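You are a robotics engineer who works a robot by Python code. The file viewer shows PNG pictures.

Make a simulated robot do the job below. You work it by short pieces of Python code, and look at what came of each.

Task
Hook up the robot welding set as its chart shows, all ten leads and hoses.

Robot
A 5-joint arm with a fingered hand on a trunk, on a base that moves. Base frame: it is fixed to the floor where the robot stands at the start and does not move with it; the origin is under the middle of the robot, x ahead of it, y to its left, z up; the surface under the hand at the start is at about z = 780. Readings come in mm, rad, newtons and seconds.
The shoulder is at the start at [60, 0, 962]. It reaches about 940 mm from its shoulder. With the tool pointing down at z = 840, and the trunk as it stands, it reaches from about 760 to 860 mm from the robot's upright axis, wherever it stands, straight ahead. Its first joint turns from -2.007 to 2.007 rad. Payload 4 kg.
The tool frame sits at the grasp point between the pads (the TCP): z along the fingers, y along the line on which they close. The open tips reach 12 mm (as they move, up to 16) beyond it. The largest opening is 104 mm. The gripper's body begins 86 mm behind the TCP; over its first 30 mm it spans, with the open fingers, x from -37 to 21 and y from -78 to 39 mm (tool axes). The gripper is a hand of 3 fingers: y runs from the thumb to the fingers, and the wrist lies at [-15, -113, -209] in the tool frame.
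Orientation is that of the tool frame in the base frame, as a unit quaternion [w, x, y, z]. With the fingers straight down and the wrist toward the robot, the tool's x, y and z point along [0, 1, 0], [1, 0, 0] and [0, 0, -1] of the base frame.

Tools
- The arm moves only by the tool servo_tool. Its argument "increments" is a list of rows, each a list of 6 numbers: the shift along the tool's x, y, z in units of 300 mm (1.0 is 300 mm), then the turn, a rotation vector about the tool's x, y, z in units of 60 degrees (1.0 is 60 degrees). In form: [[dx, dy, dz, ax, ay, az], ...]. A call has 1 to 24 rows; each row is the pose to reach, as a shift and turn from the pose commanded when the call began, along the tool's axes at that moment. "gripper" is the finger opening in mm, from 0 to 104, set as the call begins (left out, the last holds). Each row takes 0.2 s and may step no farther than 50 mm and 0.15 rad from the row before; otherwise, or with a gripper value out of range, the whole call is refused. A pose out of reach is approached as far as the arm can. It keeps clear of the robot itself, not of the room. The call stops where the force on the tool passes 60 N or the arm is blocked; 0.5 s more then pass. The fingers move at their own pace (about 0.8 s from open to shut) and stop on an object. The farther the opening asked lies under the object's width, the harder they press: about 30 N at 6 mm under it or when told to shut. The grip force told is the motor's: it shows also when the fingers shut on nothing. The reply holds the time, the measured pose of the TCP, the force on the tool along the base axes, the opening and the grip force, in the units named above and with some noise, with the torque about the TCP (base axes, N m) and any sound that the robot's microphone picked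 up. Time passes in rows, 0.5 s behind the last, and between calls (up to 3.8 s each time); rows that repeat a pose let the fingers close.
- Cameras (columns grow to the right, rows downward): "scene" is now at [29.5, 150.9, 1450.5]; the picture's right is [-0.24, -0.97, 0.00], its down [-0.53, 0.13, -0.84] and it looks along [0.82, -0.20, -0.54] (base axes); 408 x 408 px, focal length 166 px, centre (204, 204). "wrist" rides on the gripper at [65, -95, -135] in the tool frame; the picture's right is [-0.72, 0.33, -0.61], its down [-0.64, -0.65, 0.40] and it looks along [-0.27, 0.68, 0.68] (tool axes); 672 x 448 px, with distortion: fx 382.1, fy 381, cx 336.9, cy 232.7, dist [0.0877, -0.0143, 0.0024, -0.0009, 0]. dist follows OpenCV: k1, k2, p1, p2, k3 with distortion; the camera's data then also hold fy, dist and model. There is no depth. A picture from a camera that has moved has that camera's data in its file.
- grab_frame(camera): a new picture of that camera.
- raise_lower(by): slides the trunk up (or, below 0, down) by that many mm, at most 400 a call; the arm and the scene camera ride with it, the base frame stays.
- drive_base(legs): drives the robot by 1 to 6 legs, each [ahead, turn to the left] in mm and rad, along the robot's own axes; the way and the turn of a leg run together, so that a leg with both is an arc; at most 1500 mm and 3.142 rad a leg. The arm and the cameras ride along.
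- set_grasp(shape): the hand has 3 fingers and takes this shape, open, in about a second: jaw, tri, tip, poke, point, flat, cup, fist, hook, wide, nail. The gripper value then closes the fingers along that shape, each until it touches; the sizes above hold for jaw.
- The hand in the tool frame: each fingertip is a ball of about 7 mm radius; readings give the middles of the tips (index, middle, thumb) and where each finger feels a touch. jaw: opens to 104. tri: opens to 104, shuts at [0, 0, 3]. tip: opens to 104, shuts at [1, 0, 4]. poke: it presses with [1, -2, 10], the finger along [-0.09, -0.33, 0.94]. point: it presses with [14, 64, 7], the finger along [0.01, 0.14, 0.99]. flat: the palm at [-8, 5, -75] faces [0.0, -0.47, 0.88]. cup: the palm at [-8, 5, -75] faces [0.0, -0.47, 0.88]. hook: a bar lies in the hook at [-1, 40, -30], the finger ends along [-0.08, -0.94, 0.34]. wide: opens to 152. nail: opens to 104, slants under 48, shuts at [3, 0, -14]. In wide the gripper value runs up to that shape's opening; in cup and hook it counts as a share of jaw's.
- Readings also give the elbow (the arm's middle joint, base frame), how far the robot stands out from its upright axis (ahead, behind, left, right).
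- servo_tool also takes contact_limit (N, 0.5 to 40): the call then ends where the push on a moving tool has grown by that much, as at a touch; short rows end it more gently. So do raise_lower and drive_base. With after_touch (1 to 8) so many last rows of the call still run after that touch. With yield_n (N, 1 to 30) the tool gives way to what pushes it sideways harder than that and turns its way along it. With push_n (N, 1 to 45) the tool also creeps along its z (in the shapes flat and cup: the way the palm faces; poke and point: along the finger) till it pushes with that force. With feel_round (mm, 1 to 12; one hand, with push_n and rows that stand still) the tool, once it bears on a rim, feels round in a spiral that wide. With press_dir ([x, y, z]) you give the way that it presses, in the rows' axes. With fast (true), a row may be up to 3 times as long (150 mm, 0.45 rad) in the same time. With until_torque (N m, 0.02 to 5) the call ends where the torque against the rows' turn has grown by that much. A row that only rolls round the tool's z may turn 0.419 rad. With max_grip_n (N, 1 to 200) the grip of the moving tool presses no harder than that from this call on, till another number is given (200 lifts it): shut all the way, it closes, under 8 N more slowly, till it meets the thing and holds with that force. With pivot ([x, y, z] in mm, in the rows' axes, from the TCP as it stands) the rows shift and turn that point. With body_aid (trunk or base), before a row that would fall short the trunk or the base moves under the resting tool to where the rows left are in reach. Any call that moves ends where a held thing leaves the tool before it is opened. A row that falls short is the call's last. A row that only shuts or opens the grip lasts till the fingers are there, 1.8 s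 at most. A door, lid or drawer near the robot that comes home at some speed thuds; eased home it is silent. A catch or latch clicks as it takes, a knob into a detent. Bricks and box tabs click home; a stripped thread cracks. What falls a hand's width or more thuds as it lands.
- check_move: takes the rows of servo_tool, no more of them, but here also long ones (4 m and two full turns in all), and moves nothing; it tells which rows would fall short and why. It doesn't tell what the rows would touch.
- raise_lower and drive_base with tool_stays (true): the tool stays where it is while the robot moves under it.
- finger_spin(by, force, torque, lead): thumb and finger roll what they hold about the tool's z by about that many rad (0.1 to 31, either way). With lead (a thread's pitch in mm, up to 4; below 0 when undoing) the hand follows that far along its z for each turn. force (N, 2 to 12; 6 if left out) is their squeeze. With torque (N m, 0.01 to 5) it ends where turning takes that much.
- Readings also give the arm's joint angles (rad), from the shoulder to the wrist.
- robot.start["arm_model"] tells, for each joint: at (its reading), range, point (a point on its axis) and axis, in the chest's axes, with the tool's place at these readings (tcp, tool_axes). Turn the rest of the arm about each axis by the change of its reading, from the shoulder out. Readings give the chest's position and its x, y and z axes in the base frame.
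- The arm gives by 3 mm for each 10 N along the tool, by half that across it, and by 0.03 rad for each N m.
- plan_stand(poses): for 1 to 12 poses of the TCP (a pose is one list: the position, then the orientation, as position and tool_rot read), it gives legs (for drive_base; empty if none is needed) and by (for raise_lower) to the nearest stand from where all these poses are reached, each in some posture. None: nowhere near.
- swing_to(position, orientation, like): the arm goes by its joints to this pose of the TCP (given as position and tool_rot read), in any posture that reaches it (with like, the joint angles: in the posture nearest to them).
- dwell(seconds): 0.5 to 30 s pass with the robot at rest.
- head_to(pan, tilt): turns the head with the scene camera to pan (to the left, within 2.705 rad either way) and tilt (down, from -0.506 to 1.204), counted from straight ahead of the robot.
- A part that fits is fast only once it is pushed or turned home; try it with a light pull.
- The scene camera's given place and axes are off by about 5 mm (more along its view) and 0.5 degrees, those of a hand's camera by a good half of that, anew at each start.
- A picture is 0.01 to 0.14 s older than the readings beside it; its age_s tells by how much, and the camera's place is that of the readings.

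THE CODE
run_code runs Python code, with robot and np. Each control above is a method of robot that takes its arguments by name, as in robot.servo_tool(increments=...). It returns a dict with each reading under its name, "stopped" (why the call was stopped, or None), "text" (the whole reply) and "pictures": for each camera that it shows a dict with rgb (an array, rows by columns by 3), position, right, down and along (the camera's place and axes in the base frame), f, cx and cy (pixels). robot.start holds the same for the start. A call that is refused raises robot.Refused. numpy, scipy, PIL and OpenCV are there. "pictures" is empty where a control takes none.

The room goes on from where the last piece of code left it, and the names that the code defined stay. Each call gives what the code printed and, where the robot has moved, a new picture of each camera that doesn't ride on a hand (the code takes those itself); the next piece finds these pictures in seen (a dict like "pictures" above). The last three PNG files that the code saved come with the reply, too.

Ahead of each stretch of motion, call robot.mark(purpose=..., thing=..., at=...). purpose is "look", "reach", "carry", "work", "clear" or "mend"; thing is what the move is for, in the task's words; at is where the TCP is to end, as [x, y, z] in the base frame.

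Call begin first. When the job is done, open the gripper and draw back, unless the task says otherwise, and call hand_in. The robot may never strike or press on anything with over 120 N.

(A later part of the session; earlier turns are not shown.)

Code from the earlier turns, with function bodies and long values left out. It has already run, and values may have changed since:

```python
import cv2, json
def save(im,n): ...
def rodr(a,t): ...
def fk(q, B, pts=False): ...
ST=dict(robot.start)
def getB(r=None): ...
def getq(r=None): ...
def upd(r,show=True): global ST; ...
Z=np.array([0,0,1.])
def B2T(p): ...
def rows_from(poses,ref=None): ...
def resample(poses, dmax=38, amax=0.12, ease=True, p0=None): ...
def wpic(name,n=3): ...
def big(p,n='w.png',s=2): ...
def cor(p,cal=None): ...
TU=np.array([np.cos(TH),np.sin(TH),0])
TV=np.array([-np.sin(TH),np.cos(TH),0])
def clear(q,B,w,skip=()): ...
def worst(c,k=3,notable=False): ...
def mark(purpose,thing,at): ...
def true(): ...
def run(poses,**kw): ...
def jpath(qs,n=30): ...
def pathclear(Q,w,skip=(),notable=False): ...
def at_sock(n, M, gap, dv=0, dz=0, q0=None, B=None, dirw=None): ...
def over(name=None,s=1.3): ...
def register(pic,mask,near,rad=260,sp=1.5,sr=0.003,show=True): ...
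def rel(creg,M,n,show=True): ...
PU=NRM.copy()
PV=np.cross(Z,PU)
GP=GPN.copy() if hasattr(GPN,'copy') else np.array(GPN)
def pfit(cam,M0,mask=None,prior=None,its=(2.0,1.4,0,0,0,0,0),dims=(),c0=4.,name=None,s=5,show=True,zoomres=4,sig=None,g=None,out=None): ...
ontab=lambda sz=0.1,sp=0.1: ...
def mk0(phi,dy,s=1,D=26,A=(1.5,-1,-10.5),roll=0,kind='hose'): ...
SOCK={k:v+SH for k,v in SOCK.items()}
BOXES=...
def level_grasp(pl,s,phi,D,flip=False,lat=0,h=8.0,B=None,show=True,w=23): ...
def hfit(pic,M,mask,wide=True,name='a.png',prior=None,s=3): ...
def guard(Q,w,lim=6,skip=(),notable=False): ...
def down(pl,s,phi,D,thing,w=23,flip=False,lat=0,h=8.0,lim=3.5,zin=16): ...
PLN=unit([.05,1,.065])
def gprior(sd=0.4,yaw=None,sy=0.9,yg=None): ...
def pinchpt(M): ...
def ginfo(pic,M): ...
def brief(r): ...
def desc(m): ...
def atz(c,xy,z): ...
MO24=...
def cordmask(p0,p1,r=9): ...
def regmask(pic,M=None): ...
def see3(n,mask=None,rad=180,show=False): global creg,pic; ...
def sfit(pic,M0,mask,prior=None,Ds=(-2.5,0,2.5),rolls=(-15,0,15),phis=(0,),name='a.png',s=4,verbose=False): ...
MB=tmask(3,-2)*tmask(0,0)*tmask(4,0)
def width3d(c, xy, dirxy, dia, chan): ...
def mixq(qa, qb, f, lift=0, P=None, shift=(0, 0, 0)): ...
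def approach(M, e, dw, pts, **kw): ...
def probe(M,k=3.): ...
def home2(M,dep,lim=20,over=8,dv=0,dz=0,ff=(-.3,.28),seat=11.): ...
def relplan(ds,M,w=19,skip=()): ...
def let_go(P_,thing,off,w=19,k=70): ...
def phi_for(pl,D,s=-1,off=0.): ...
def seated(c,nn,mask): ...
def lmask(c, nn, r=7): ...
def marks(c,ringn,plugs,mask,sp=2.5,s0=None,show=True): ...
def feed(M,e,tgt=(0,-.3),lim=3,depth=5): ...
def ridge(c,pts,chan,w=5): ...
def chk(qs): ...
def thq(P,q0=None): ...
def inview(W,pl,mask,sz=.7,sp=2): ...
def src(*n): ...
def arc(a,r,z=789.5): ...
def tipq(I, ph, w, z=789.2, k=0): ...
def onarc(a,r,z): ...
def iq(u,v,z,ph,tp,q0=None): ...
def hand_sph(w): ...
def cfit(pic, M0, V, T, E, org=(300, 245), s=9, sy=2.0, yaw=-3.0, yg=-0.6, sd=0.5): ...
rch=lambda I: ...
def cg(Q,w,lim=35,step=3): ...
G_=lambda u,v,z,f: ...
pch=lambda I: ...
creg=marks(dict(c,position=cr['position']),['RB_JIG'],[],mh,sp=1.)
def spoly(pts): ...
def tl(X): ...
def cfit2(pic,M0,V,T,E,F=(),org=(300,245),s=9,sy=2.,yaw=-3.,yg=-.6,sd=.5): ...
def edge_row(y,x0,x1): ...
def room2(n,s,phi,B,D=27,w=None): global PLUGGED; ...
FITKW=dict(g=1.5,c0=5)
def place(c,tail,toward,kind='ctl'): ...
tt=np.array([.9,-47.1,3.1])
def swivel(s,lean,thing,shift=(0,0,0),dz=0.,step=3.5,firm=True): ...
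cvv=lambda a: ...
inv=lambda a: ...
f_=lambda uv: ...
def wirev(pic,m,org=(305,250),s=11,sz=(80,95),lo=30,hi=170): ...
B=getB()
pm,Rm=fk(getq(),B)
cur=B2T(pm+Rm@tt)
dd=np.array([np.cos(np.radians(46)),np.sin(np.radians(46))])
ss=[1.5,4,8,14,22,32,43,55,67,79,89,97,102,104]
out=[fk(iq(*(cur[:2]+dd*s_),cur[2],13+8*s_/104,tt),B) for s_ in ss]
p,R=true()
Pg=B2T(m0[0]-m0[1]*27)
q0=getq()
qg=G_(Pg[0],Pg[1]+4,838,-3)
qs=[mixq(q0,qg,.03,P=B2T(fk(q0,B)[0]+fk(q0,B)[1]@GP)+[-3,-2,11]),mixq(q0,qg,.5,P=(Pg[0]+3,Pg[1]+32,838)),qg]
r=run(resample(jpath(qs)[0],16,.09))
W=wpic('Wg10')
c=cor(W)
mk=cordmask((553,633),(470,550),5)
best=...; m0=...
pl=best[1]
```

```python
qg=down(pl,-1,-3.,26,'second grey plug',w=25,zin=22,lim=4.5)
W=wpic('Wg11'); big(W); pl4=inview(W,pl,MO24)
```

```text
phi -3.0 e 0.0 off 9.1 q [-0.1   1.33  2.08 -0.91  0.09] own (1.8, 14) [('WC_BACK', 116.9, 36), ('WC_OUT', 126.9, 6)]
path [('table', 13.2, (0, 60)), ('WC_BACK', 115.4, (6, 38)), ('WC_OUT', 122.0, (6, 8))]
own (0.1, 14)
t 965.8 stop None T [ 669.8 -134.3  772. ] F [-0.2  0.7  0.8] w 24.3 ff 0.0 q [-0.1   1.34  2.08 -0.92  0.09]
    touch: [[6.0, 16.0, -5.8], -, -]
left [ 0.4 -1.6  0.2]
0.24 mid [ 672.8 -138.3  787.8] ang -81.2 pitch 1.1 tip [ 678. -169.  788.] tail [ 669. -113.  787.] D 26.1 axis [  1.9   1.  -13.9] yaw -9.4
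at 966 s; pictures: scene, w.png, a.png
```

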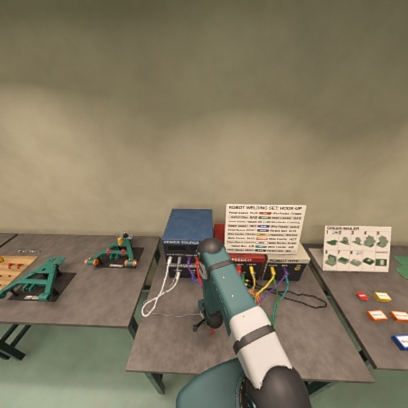

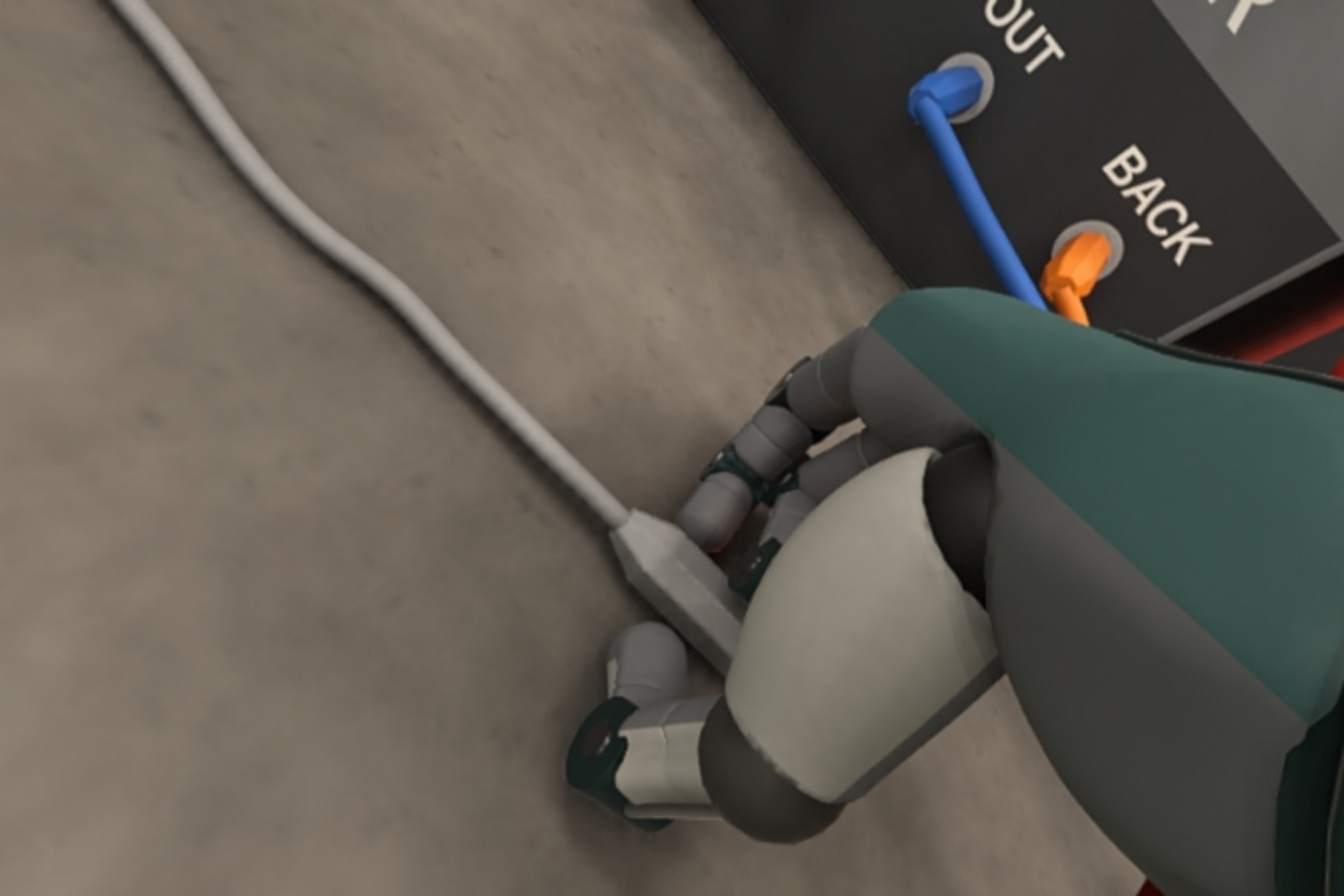

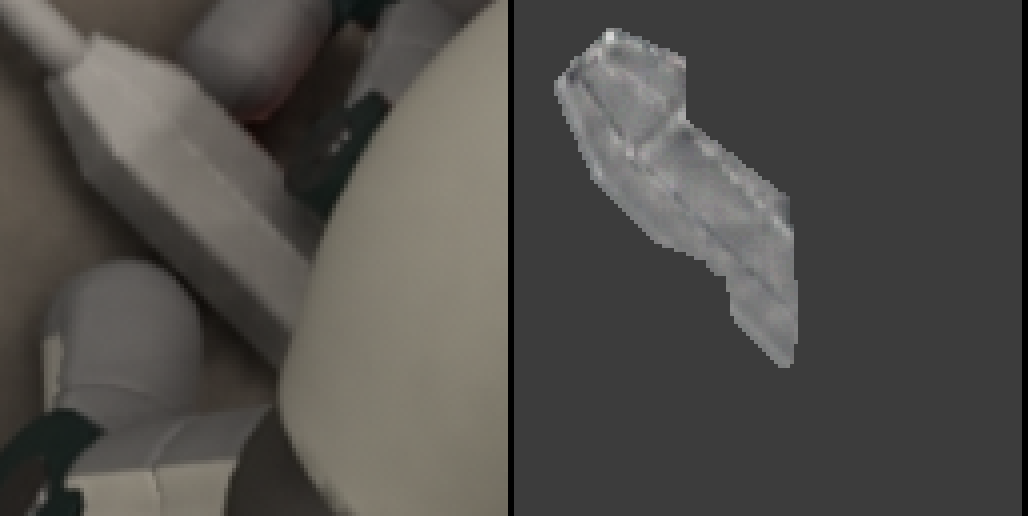

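```python
r=upd(robot.servo_tool(increments=[[0]*6]*3,gripper=2,max_grip_n=6),False); brief(r)
swivel(-1,44,'second grey plug',shift=TU*8+TV*36,dz=.2,step=3.3)
W=wpic('Wg12',8); big(W); print(ST['fingertips'])
MT_=MB*cordmask((655,520),(650,420),6); M=sfit(W,mk0(28,-.05,-1,28,A=(2.2,-.7,-15.5),kind='ctl'),MT_,prior=gprior(sd=.2,sy=2,yg=-.6,yaw=-3.5),phis=(-4,0,4)); save(wirev(W,M),'b.png')
n='WF_CONTROL'; B=getB(); qa=getq(); qe=at_sock(n,M,23,dz=14)[0]; print(qe.round(2))
qs=[mixq(qa,qe,.02,P=(680,-92,822)),mixq(qa,qe,.15,P=(682,-78,940)),mixq(qa,qe,.4,P=(712,-135,1020)),mixq(qa,qe,.75,P=(775,-232,1005)),mixq(qa,qe,.95,P=(808,-264,958)),qe]
P_,Q=jpath(qs); print(pathclear(Q[10:],12)); print(cg(Q,12,35)); qi=at_sock(n,M,-11.3)[0]; print(cg(qi[None],12,40),worst(clear(qi,B,12),3))
```

```text
t 966.9 stop None T [ 669.5 -134.5  771.6] F [0.4 0.5 0.1] w 12.0 ff 6.6 q [-0.1   1.34  2.08 -0.92  0.09]
    touch: [[3.5, 7.3, -12.9], -, [3.1, -8.3, -15.0]]
t 970.4 stop None T [ 687.9 -100.1  779.7] F [ 0.9 -1.3  3.3] w 8.7 ff 6.0 q [-0.26  1.47  2.02 -1.31 -1.01]
    touch: [[4.3, 5.2, -12.4], -, [3.1, -8.9, -11.8]]
t 971.2 stop None T [687.9 -99.6 779.8] F [-1.7  0.4  3.6] w 6.2 ff 29.6 q [-0.26  1.47  2.02 -1.31 -1.02]
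    touch: [[2.6, 5.0, -12.2], -, [2.5, -8.9, -13.7]]
[[4.2, 8.9, -13.4], [-8.4, -2.9, -58.6], [2.5, -11.9, -15.8]]
    [(np.float64(0.27), [-33.2, -1.8, -1.9]), (np.float64(0.27), [-32.9, -1.5, -1.8]), (np.float64(0.27), [-33.0, -1.5, -1.8]), (np.float64(0.27), [-32.8, -1.3, -1.6])]
   cost 0.27   A [  1.9  -0.6 -16.5] D 26.6 phi 22.9 yaw -2.6 tip [-33.   -1.5  -1.8]
[ 0.17  0.93  1.85  0.06 -1.72]
[('table', 20.4, (0, 0)), ('WF', 45.9, (19, 170)), ('WF_POWER', 49.7, (26, 170))]
{'red1': ((28.8, 2), 114)}
{} [('WF', 11.6, 19), ('PS', 24.5, 36), ('WF_POWER', 39.2, 27)]
at 971 s; pictures: scene, w.png, a.png, b.png
```

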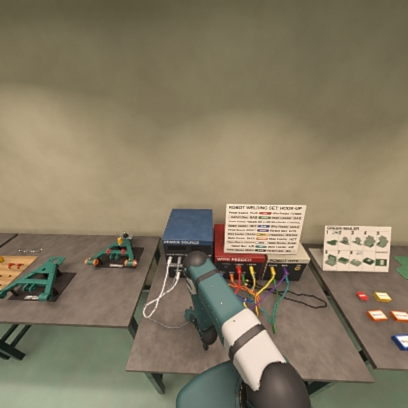

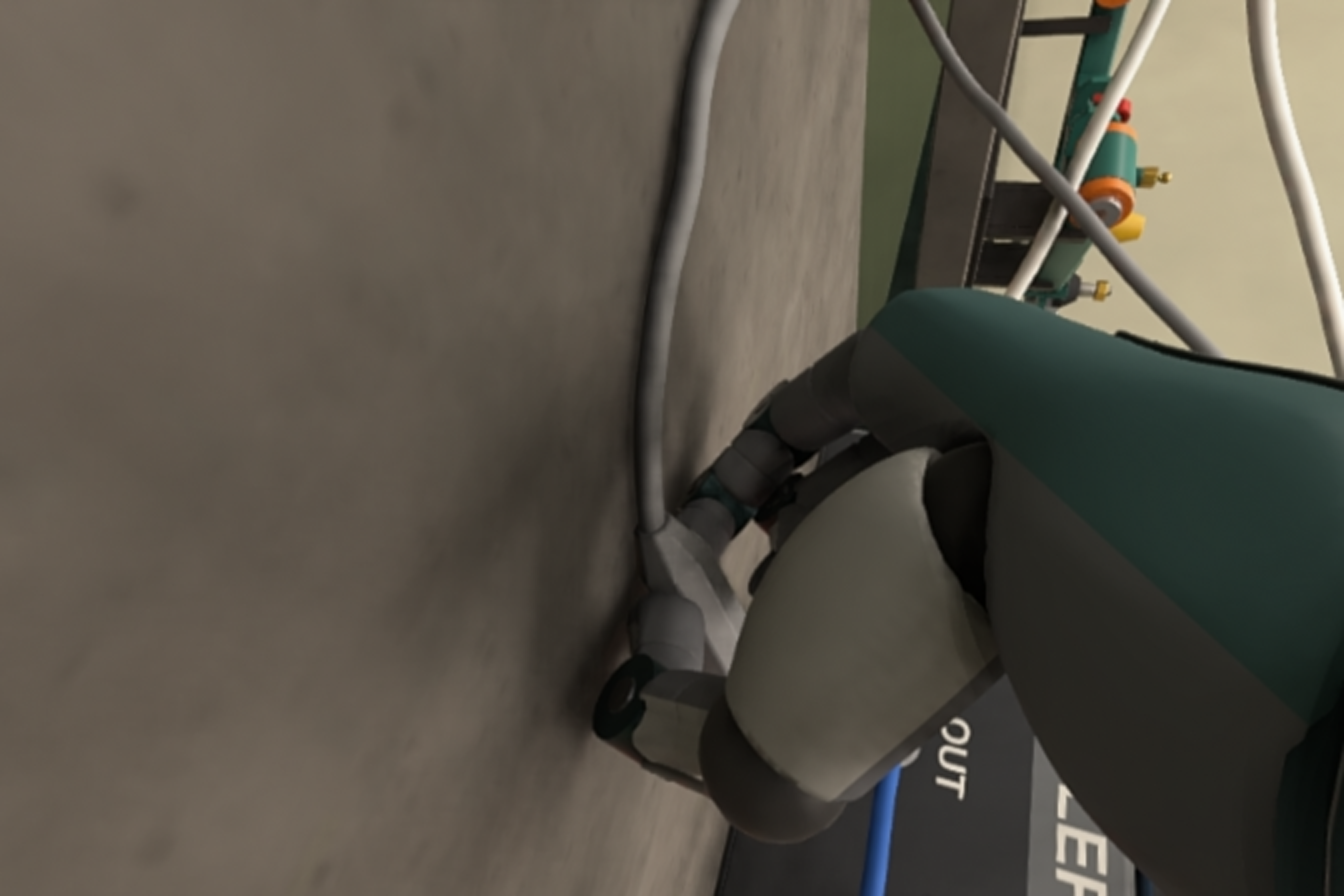

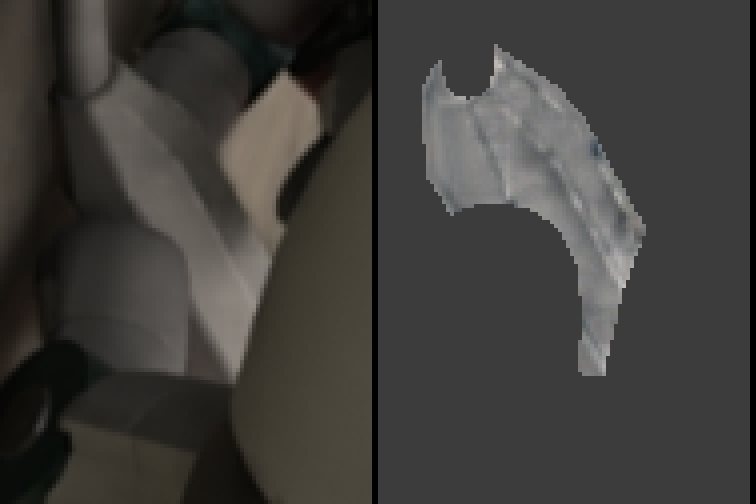

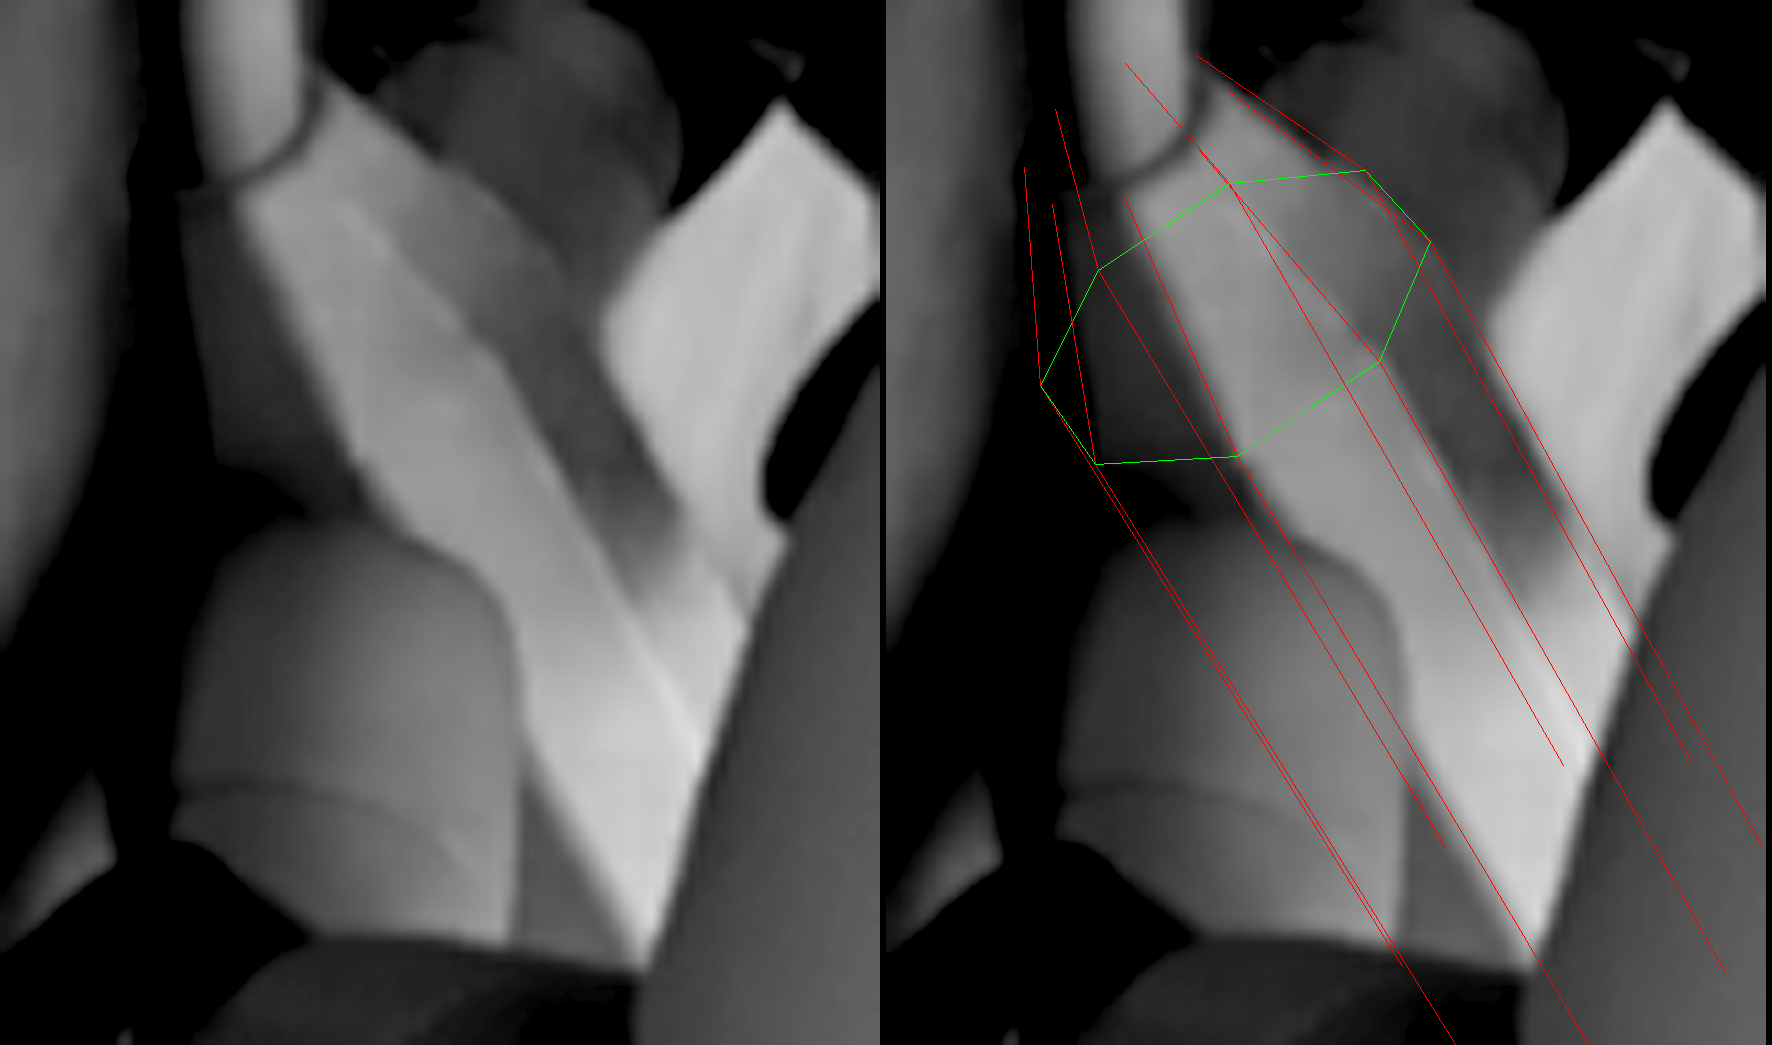

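```python
Rr=rodr(PLN,np.radians(-3.)); A_=pinchpt(M); M=(A_+Rr@(M[0]-A_),Rr@M[1],Rr@M[2],M[3]); ginfo(W,M); qe=at_sock(n,M,23,dz=14)[0]
qs=[mixq(qa,qe,.02,P=(680,-92,822)),mixq(qa,qe,.15,P=(682,-80,935)),mixq(qa,qe,.4,P=(712,-135,1012)),mixq(qa,qe,.75,P=(775,-232,998)),qe]
P_,Q=jpath(qs); guard(Q[10:],12); print(cg(Q,12,35)); Pr=resample(P_,30,.12); print(len(Pr))
mark('carry','grey lead plug to wire feeder CONTROL',fk(qe,B)[0]); r=run(Pr)
W=wpic('Wg13',12); pic=W; big(W); save(wirev(W,M),'b.png'); S=over('Sx25',1.6)
```

```text
A [  2.   -0.6 -16.5] D 26.7 phi 19.9 yaw -2.6 tip [-33.8  -1.4  -3.6]
path [('table', 23.9, (0, 0)), ('WF', 44.8, (19, 140)), ('WF_POWER', 49.6, (26, 140))]
{'red1': ((22.5, 2), 99)}
18
t 975.3 stop None T [ 827.3 -277.1  919.8] F [-1.  -0.  -0.9] w 5.3 ff 30.3 q [ 0.17  0.93  1.82  0.13 -1.67]
    touch: [[4.2, 6.7, -14.0], -, [4.2, -8.9, -16.4]]
at 975 s; pictures: scene, w.png, b.png, o2.png
```

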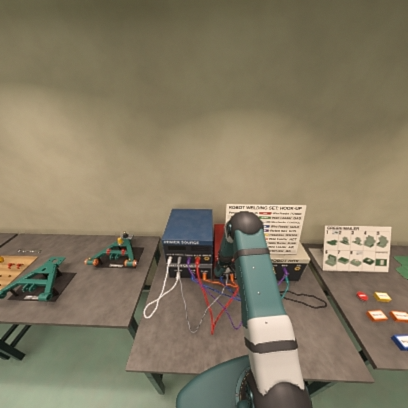

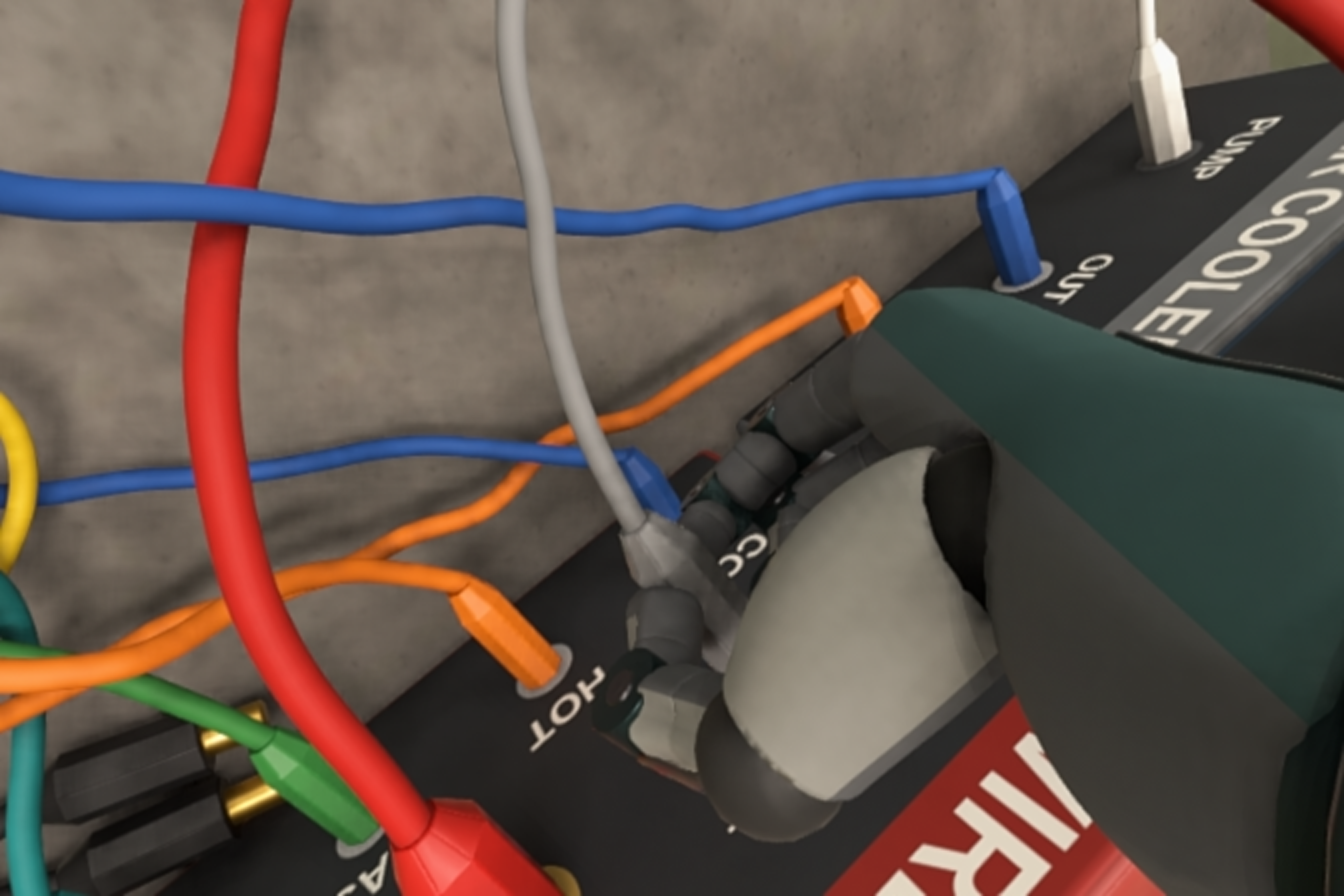

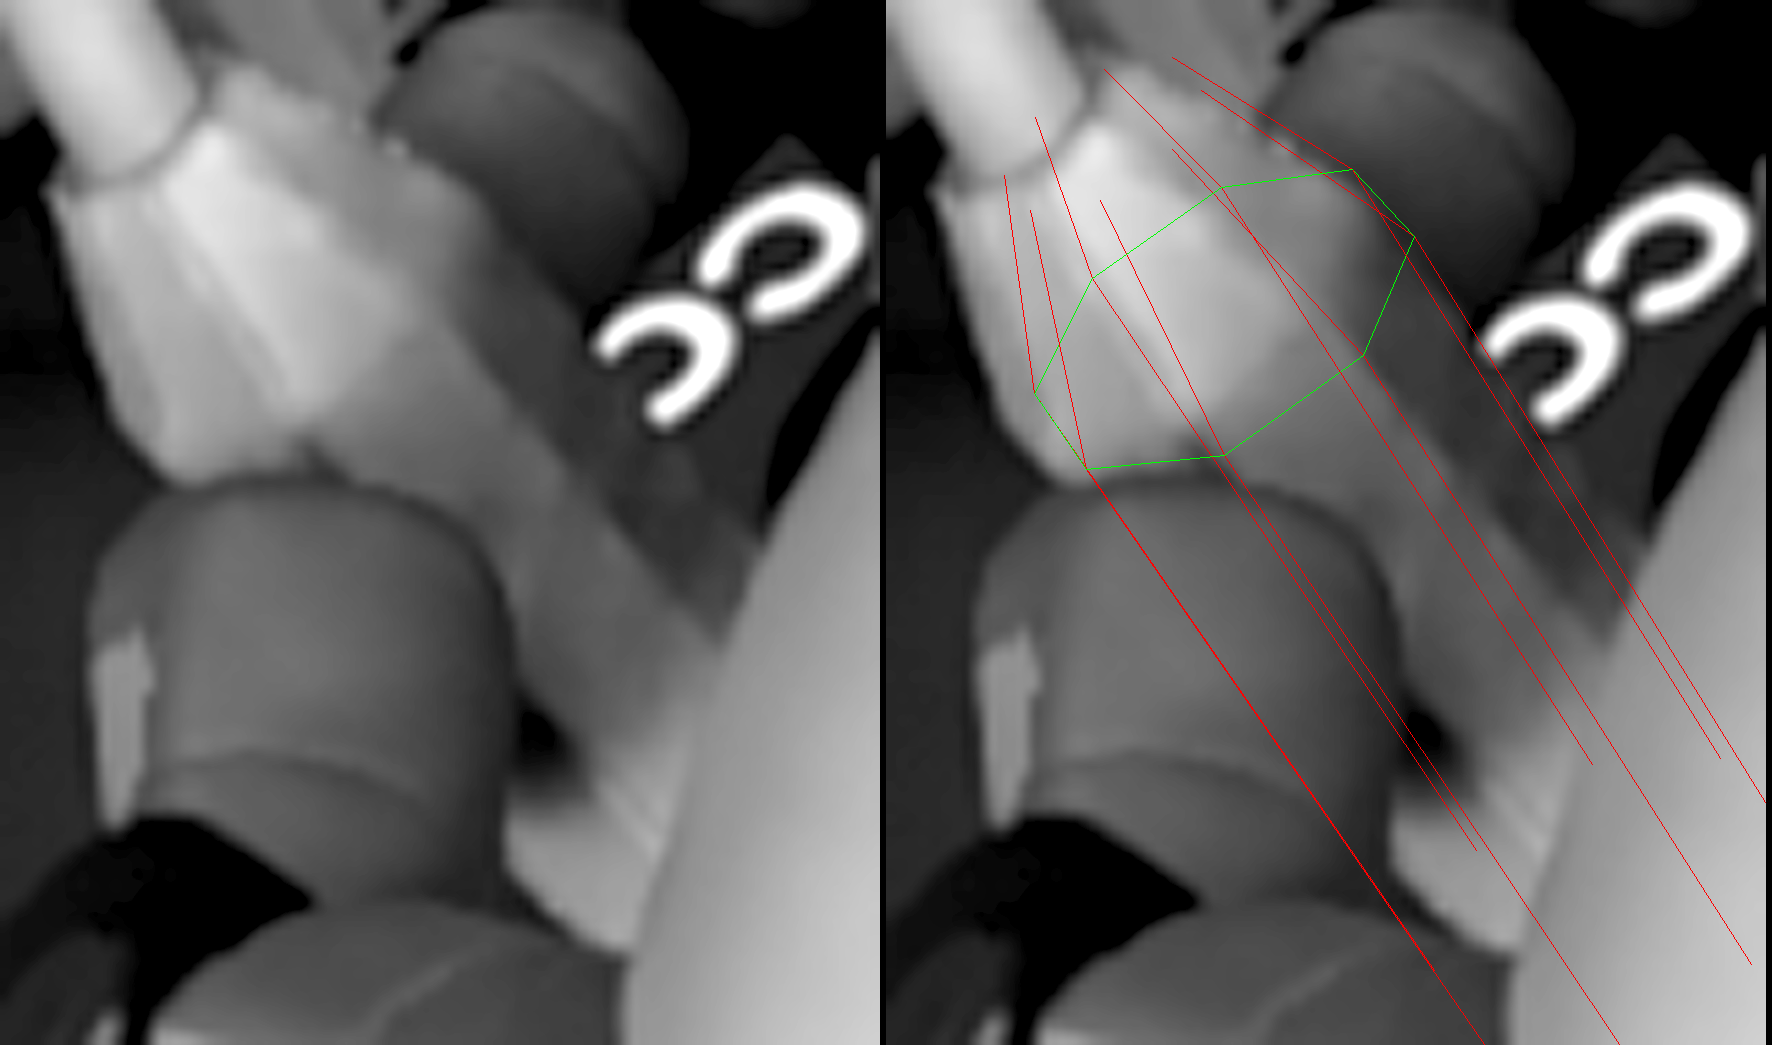

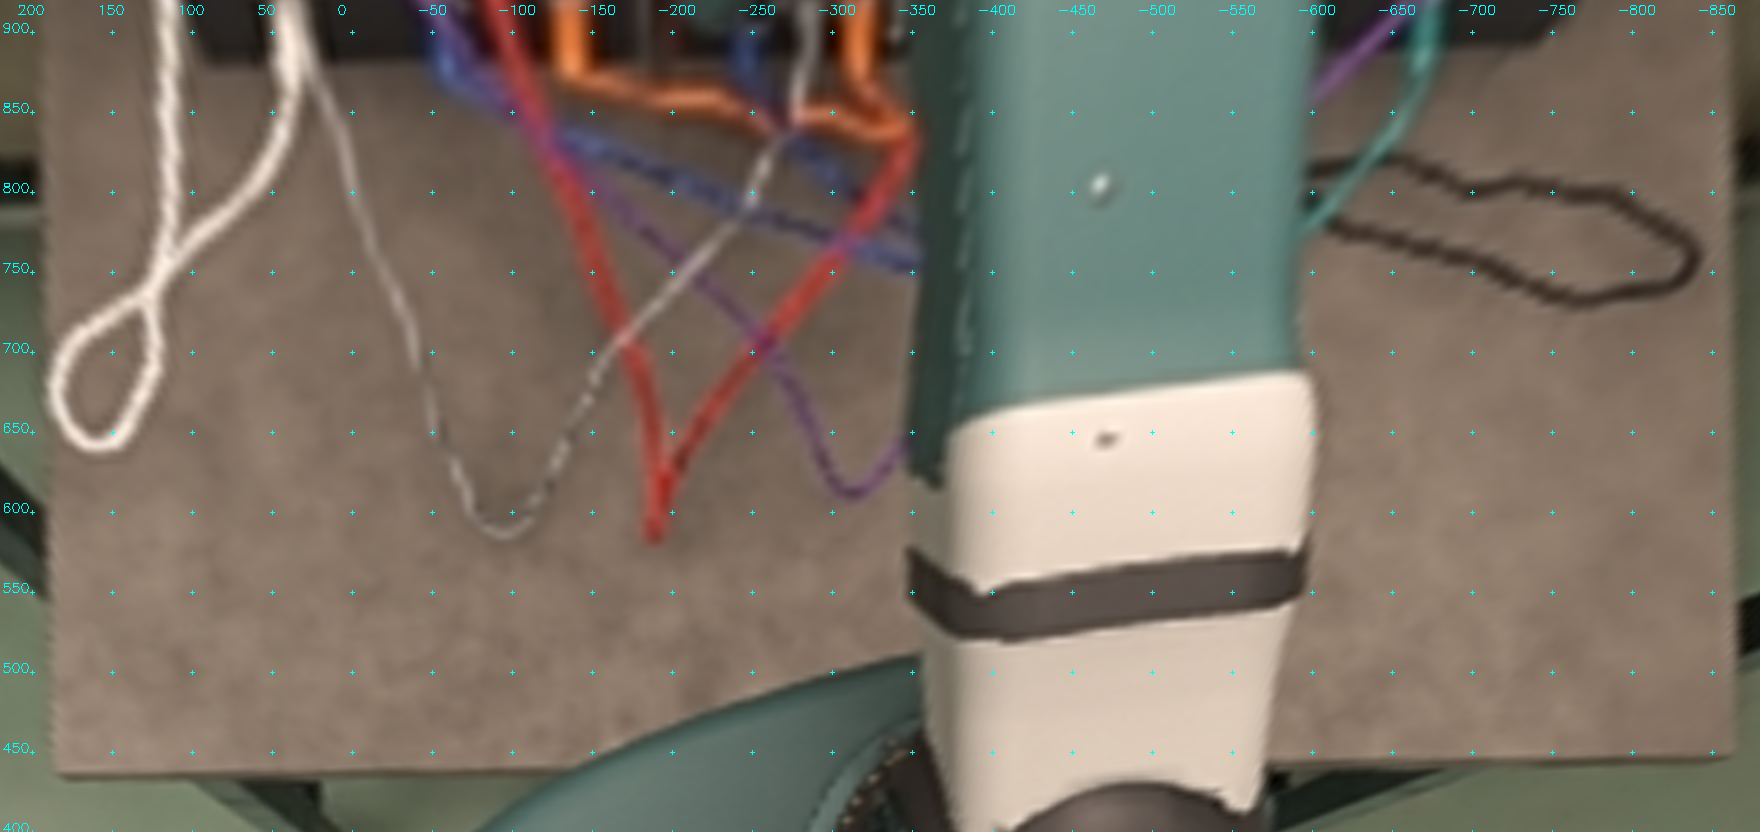

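```python
V=[(115,410),(180,480),(305,432),(425,312),(490,225)]; T=[(48,190),None,(165,190),(207,130),(235,68)]; E=[(3,(720,640)),(3,(570,470)),(4,(760,545)),(1,(530,880)),(1,(600,942)),(2,(655,838))]
Mb=cfit2(W,M,V,T,E,org=(305,250),s=11,yaw=-4,sd=.4)
MT_=MB*cordmask((628,515),(590,440),6); Mc=hfit(W,Mb,MT_,wide=False,prior=gprior(sd=.2,sy=2,yg=-.6,yaw=-3.5),name='a.png',s=4); save(wirev(W,Mb,lo=20,hi=150),'b.png')
cr=register(pic,regmask(pic,Mb),SOCK[n],rad=200)
for m in (Mb,Mc): rel(cr,m,n)
qi=at_sock(n,Mb,-11.3)[0]; print(qi.round(2),cg(qi[None],6,40),{k:(round(v[0],1),v[1]) for k,v in clear(qi,B,6).items() if v[0]<40}); print(ST['fingertips'],BOXES)
```

```text
cost 17.7 sd [0.46 0.56 0.69 1.47 1.4  1.36]   A [  2.2  -0.9 -17. ] D 26.0 phi 11.8 yaw -2.7 tip [-34.2  -1.3  -9.4]
   cost 0.42   A [  2.3  -0.6 -16.5] D 25.9 phi 13.0 yaw -1.3 tip [-34.   -0.2  -8.1]
reg [3.2 0.2 0.6] [ 0.21 -0.07 -0.02] sd [0.1 0.1 0.1] 2076 3.1
   tip(depth,left,up) [-20.9   4.8  19.9] dir [4.6 6.4]
   tip(depth,left,up) [-20.7   4.9  18.2] dir [4.8 4.6]
[ 0.18  1.06  1.55  0.37 -1.6 ] {} {'PS': (np.float64(15.3), 36), 'WF': (np.float64(0.6), 36), 'chart': (np.float64(34.2), 46)}
[[4.2, 8.9, -13.4], [-8.4, -2.9, -58.6], [3.6, -11.7, -16.5]] {'PS': ((881.2, 1150), (-185, 92), (780, 1132)), 'WF': ((881.2, 1150), (-490, -200), (780, 1004)), 'RB': ((881.2, 1150), (-742, -508), (780, 1004)), 'table': ((440, 1200), (-858, 192), (745, 780))}
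at 975 s; pictures: a.png, b.png
```

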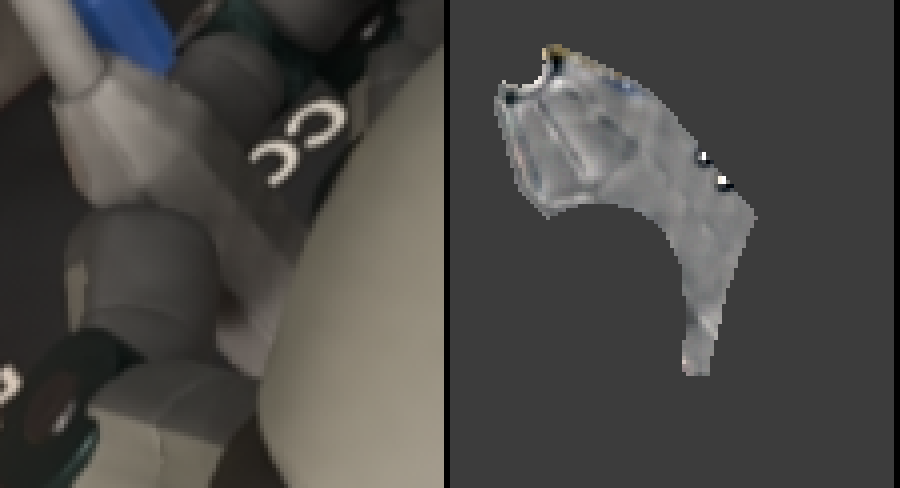

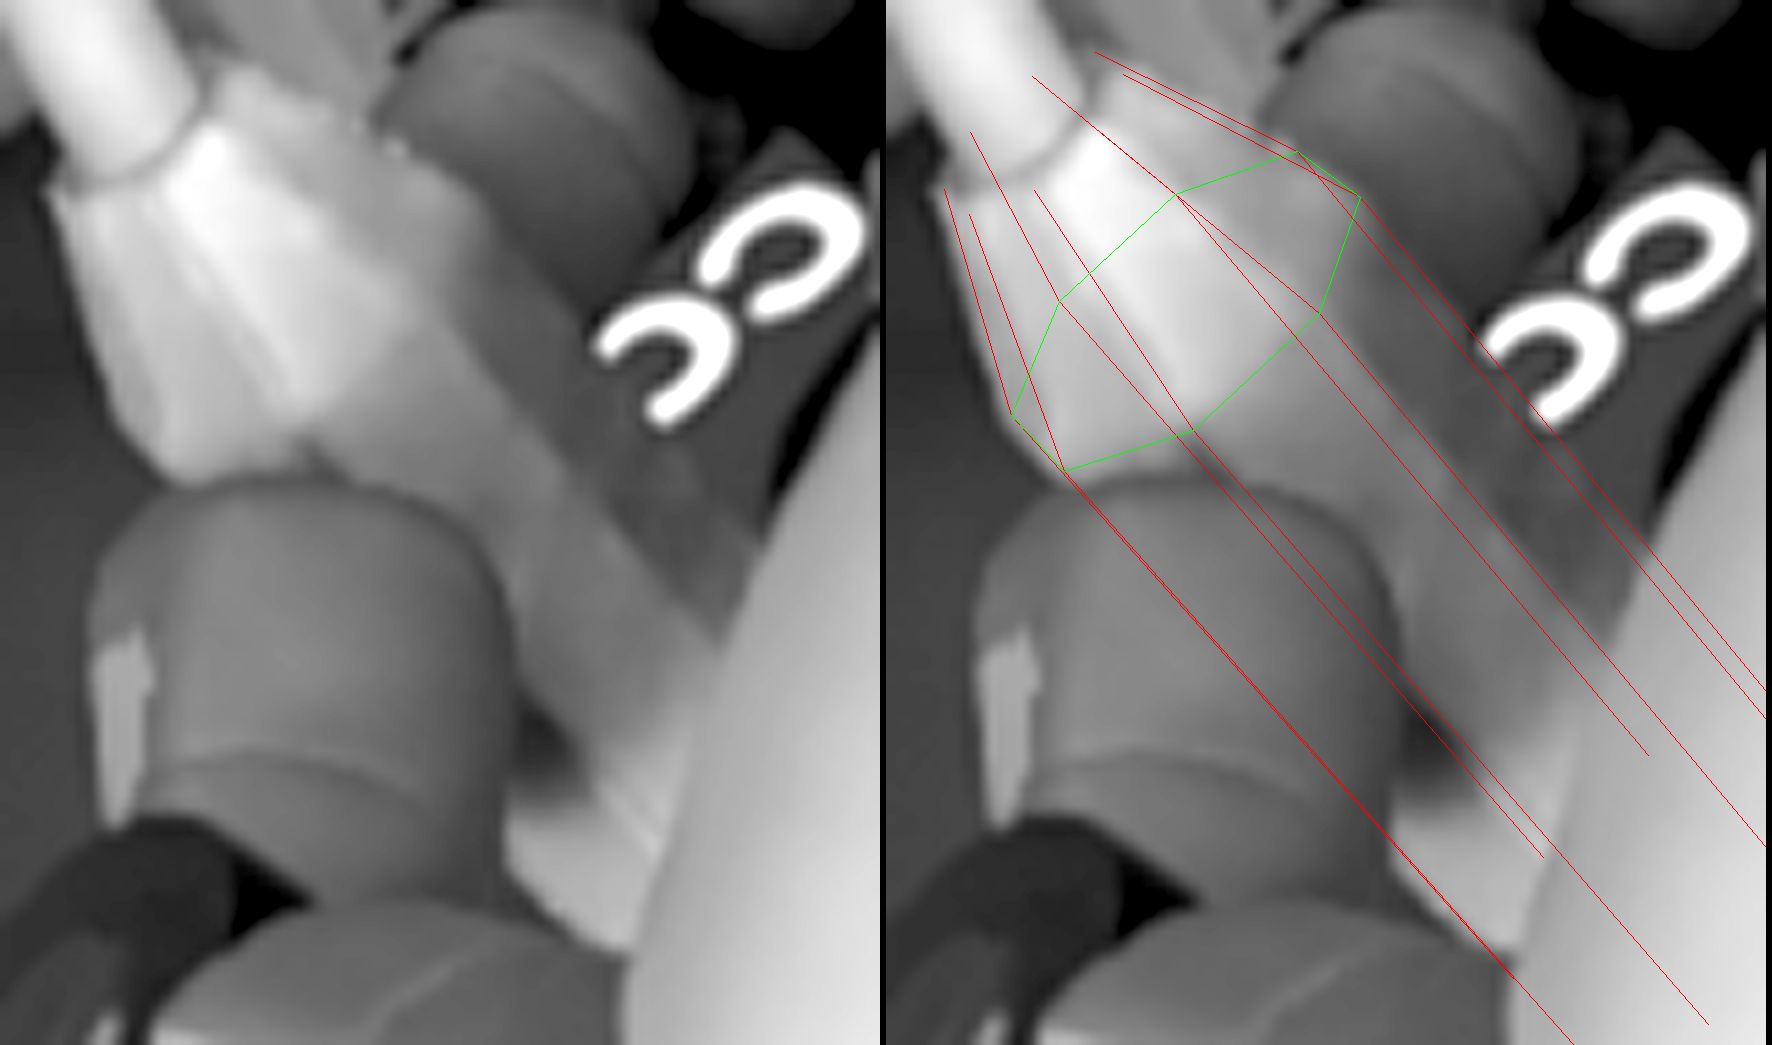

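```python
Rr=rodr(PLN,np.radians(.4)); A_=pinchpt(Mb); M=(A_+Rr@(Mb[0]-A_)+[0,.2,.2],Rr@Mb[1],Rr@Mb[2],Mb[3]); ginfo(W,M)
p_,R_,e=rel(cr,M,n); d=R_@M[1]; dw=np.degrees([d@PV,d[2]]); REF=[W,M]
mark('carry','grey lead plug into wire feeder CONTROL',true()[0]+PU*(11.3-e[0])-Z*e[2]-PV*e[1])
approach(M,e,dw+[.6,.9],[(-12,1,5),(-5,0,0)])
M1,e1,dw1=see3(n,rad=200,show=True); ginfo(pic,M1); rel(creg,M,n); big(pic); save(wirev(wpic('Wg14',10),M1,lo=20,hi=150),'b.png')
```

```text
A [  2.3  -0.7 -16.8] D 26.0 phi 12.2 yaw -2.7 tip [-34.2  -1.1  -9. ]
   tip(depth,left,up) [-20.8   4.7  19.4] dir [4.3 6.1]
t 976.9 stop None T [ 839.2 -279.8  903.4] F [-0.1  0.4 -0.8] w 5.4 ff 30.0 q [ 0.18  1.02  1.63  0.34 -1.59]
    touch: [[3.7, 6.0, -14.1], -, [2.3, -8.2, -16.3]]
   track [ 0.45  0.25 -0.76  1.31] res 2.41 tip [-34.7  -1.1  -9.1]
reg [3.2 0.9 0.1] [0.19 0.04 0.06] sd [0.2 0.1 0.2] 2993 2.2
   tip(depth,left,up) [-5.7 -0.  -0.5] dir [ 0.2 -0.7]
   A [  2.3  -0.7 -16.6] D 26.5 phi 11.4 yaw -2.7 tip [-34.7  -1.1  -9.1]
   tip(depth,left,up) [-6.2 -0.2 -0.7] dir [-0.3 -1.3]
at 977 s; pictures: scene, w.png, b.png
```

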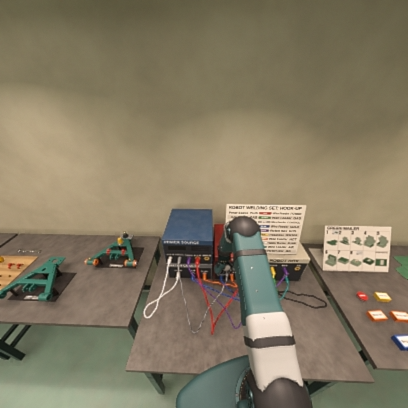

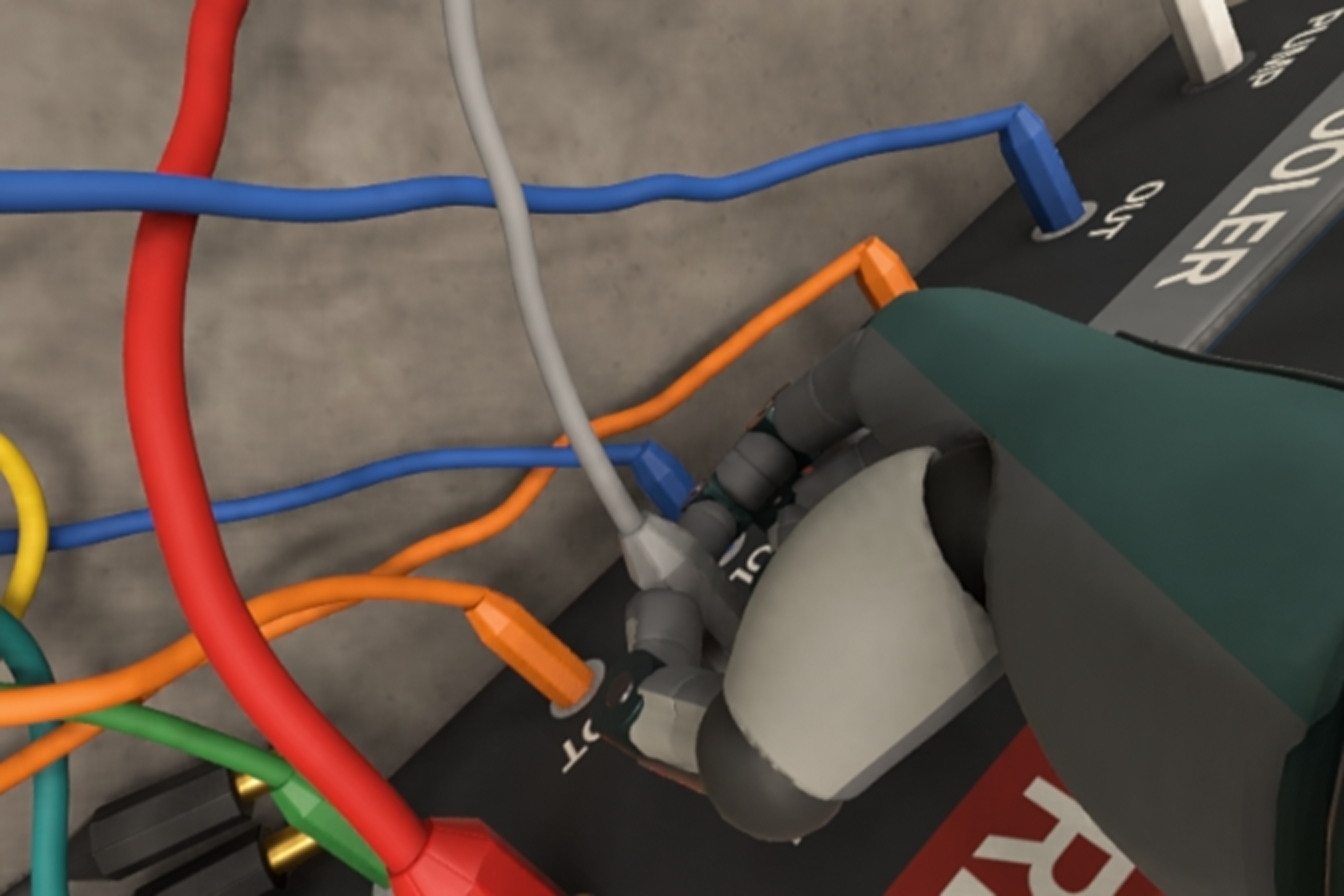

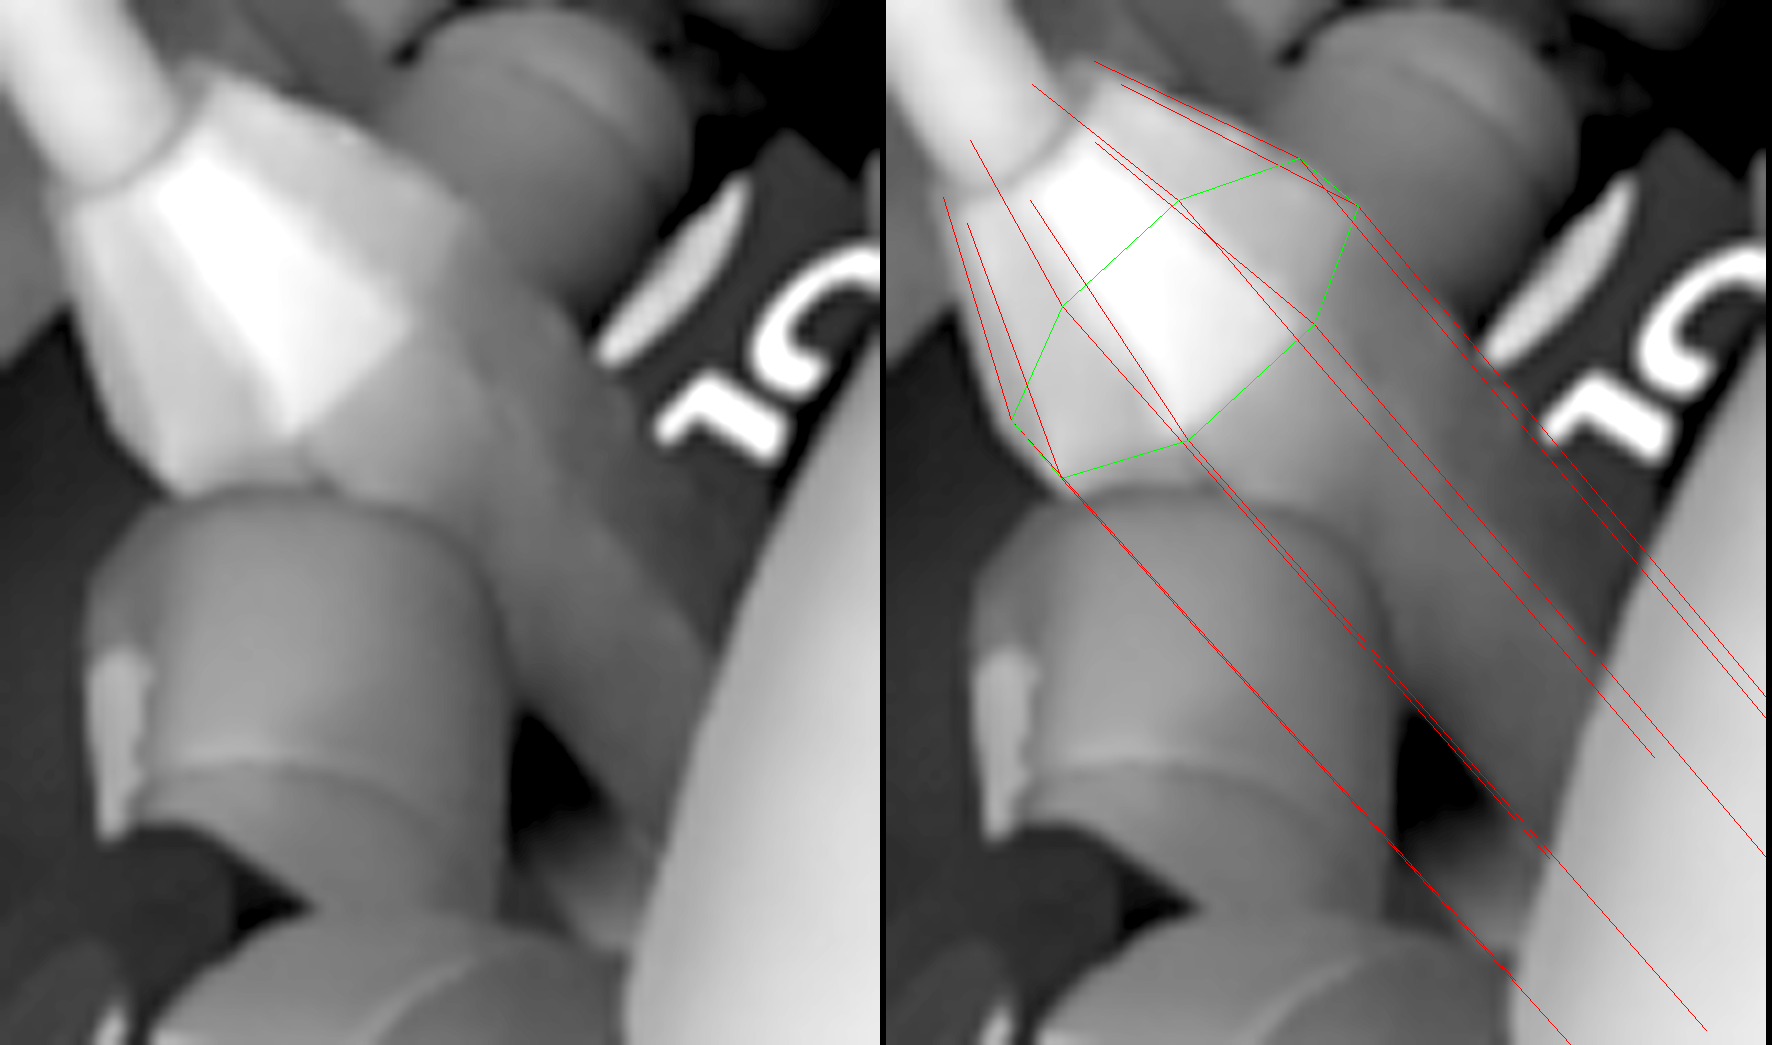

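```python
M=M1; REF=[pic,M]; e=e1.copy(); p0=true()[0]
r=feed(M,e,(0,-.5),lim=4,depth=6); print(B2T(true()[0]-p0).round(1))
M1,e1,dw1=see3(n,rad=200); rel(creg,M,n); save(wirev(pic,M,lo=20,hi=150),'b.png')
```

```text
t 979.5 stop stopped in row 11: the force on the tool changed by as much  T [ 845.5 -279.1  903.2] F [-0.6 -0.2  0.6] w 5.5 ff 29.8 q [ 0.18  1.03  1.61  0.36 -1.6 ]
    touch: [[4.4, 6.5, -14.1], -, [3.8, -9.3, -16.0]]
[ 6.2  0.5 -0.2]
   track [-0.22  0.01  0.02  0.63] res 0.83 tip [-34.5  -1.1  -9.1]
   tip(depth,left,up) [0.4 0.2 0. ] dir [ 0.3 -0.5]
   tip(depth,left,up) [0.7 0.2 0. ] dir [ 0.3 -0.5]
at 980 s; pictures: scene, b.png
```

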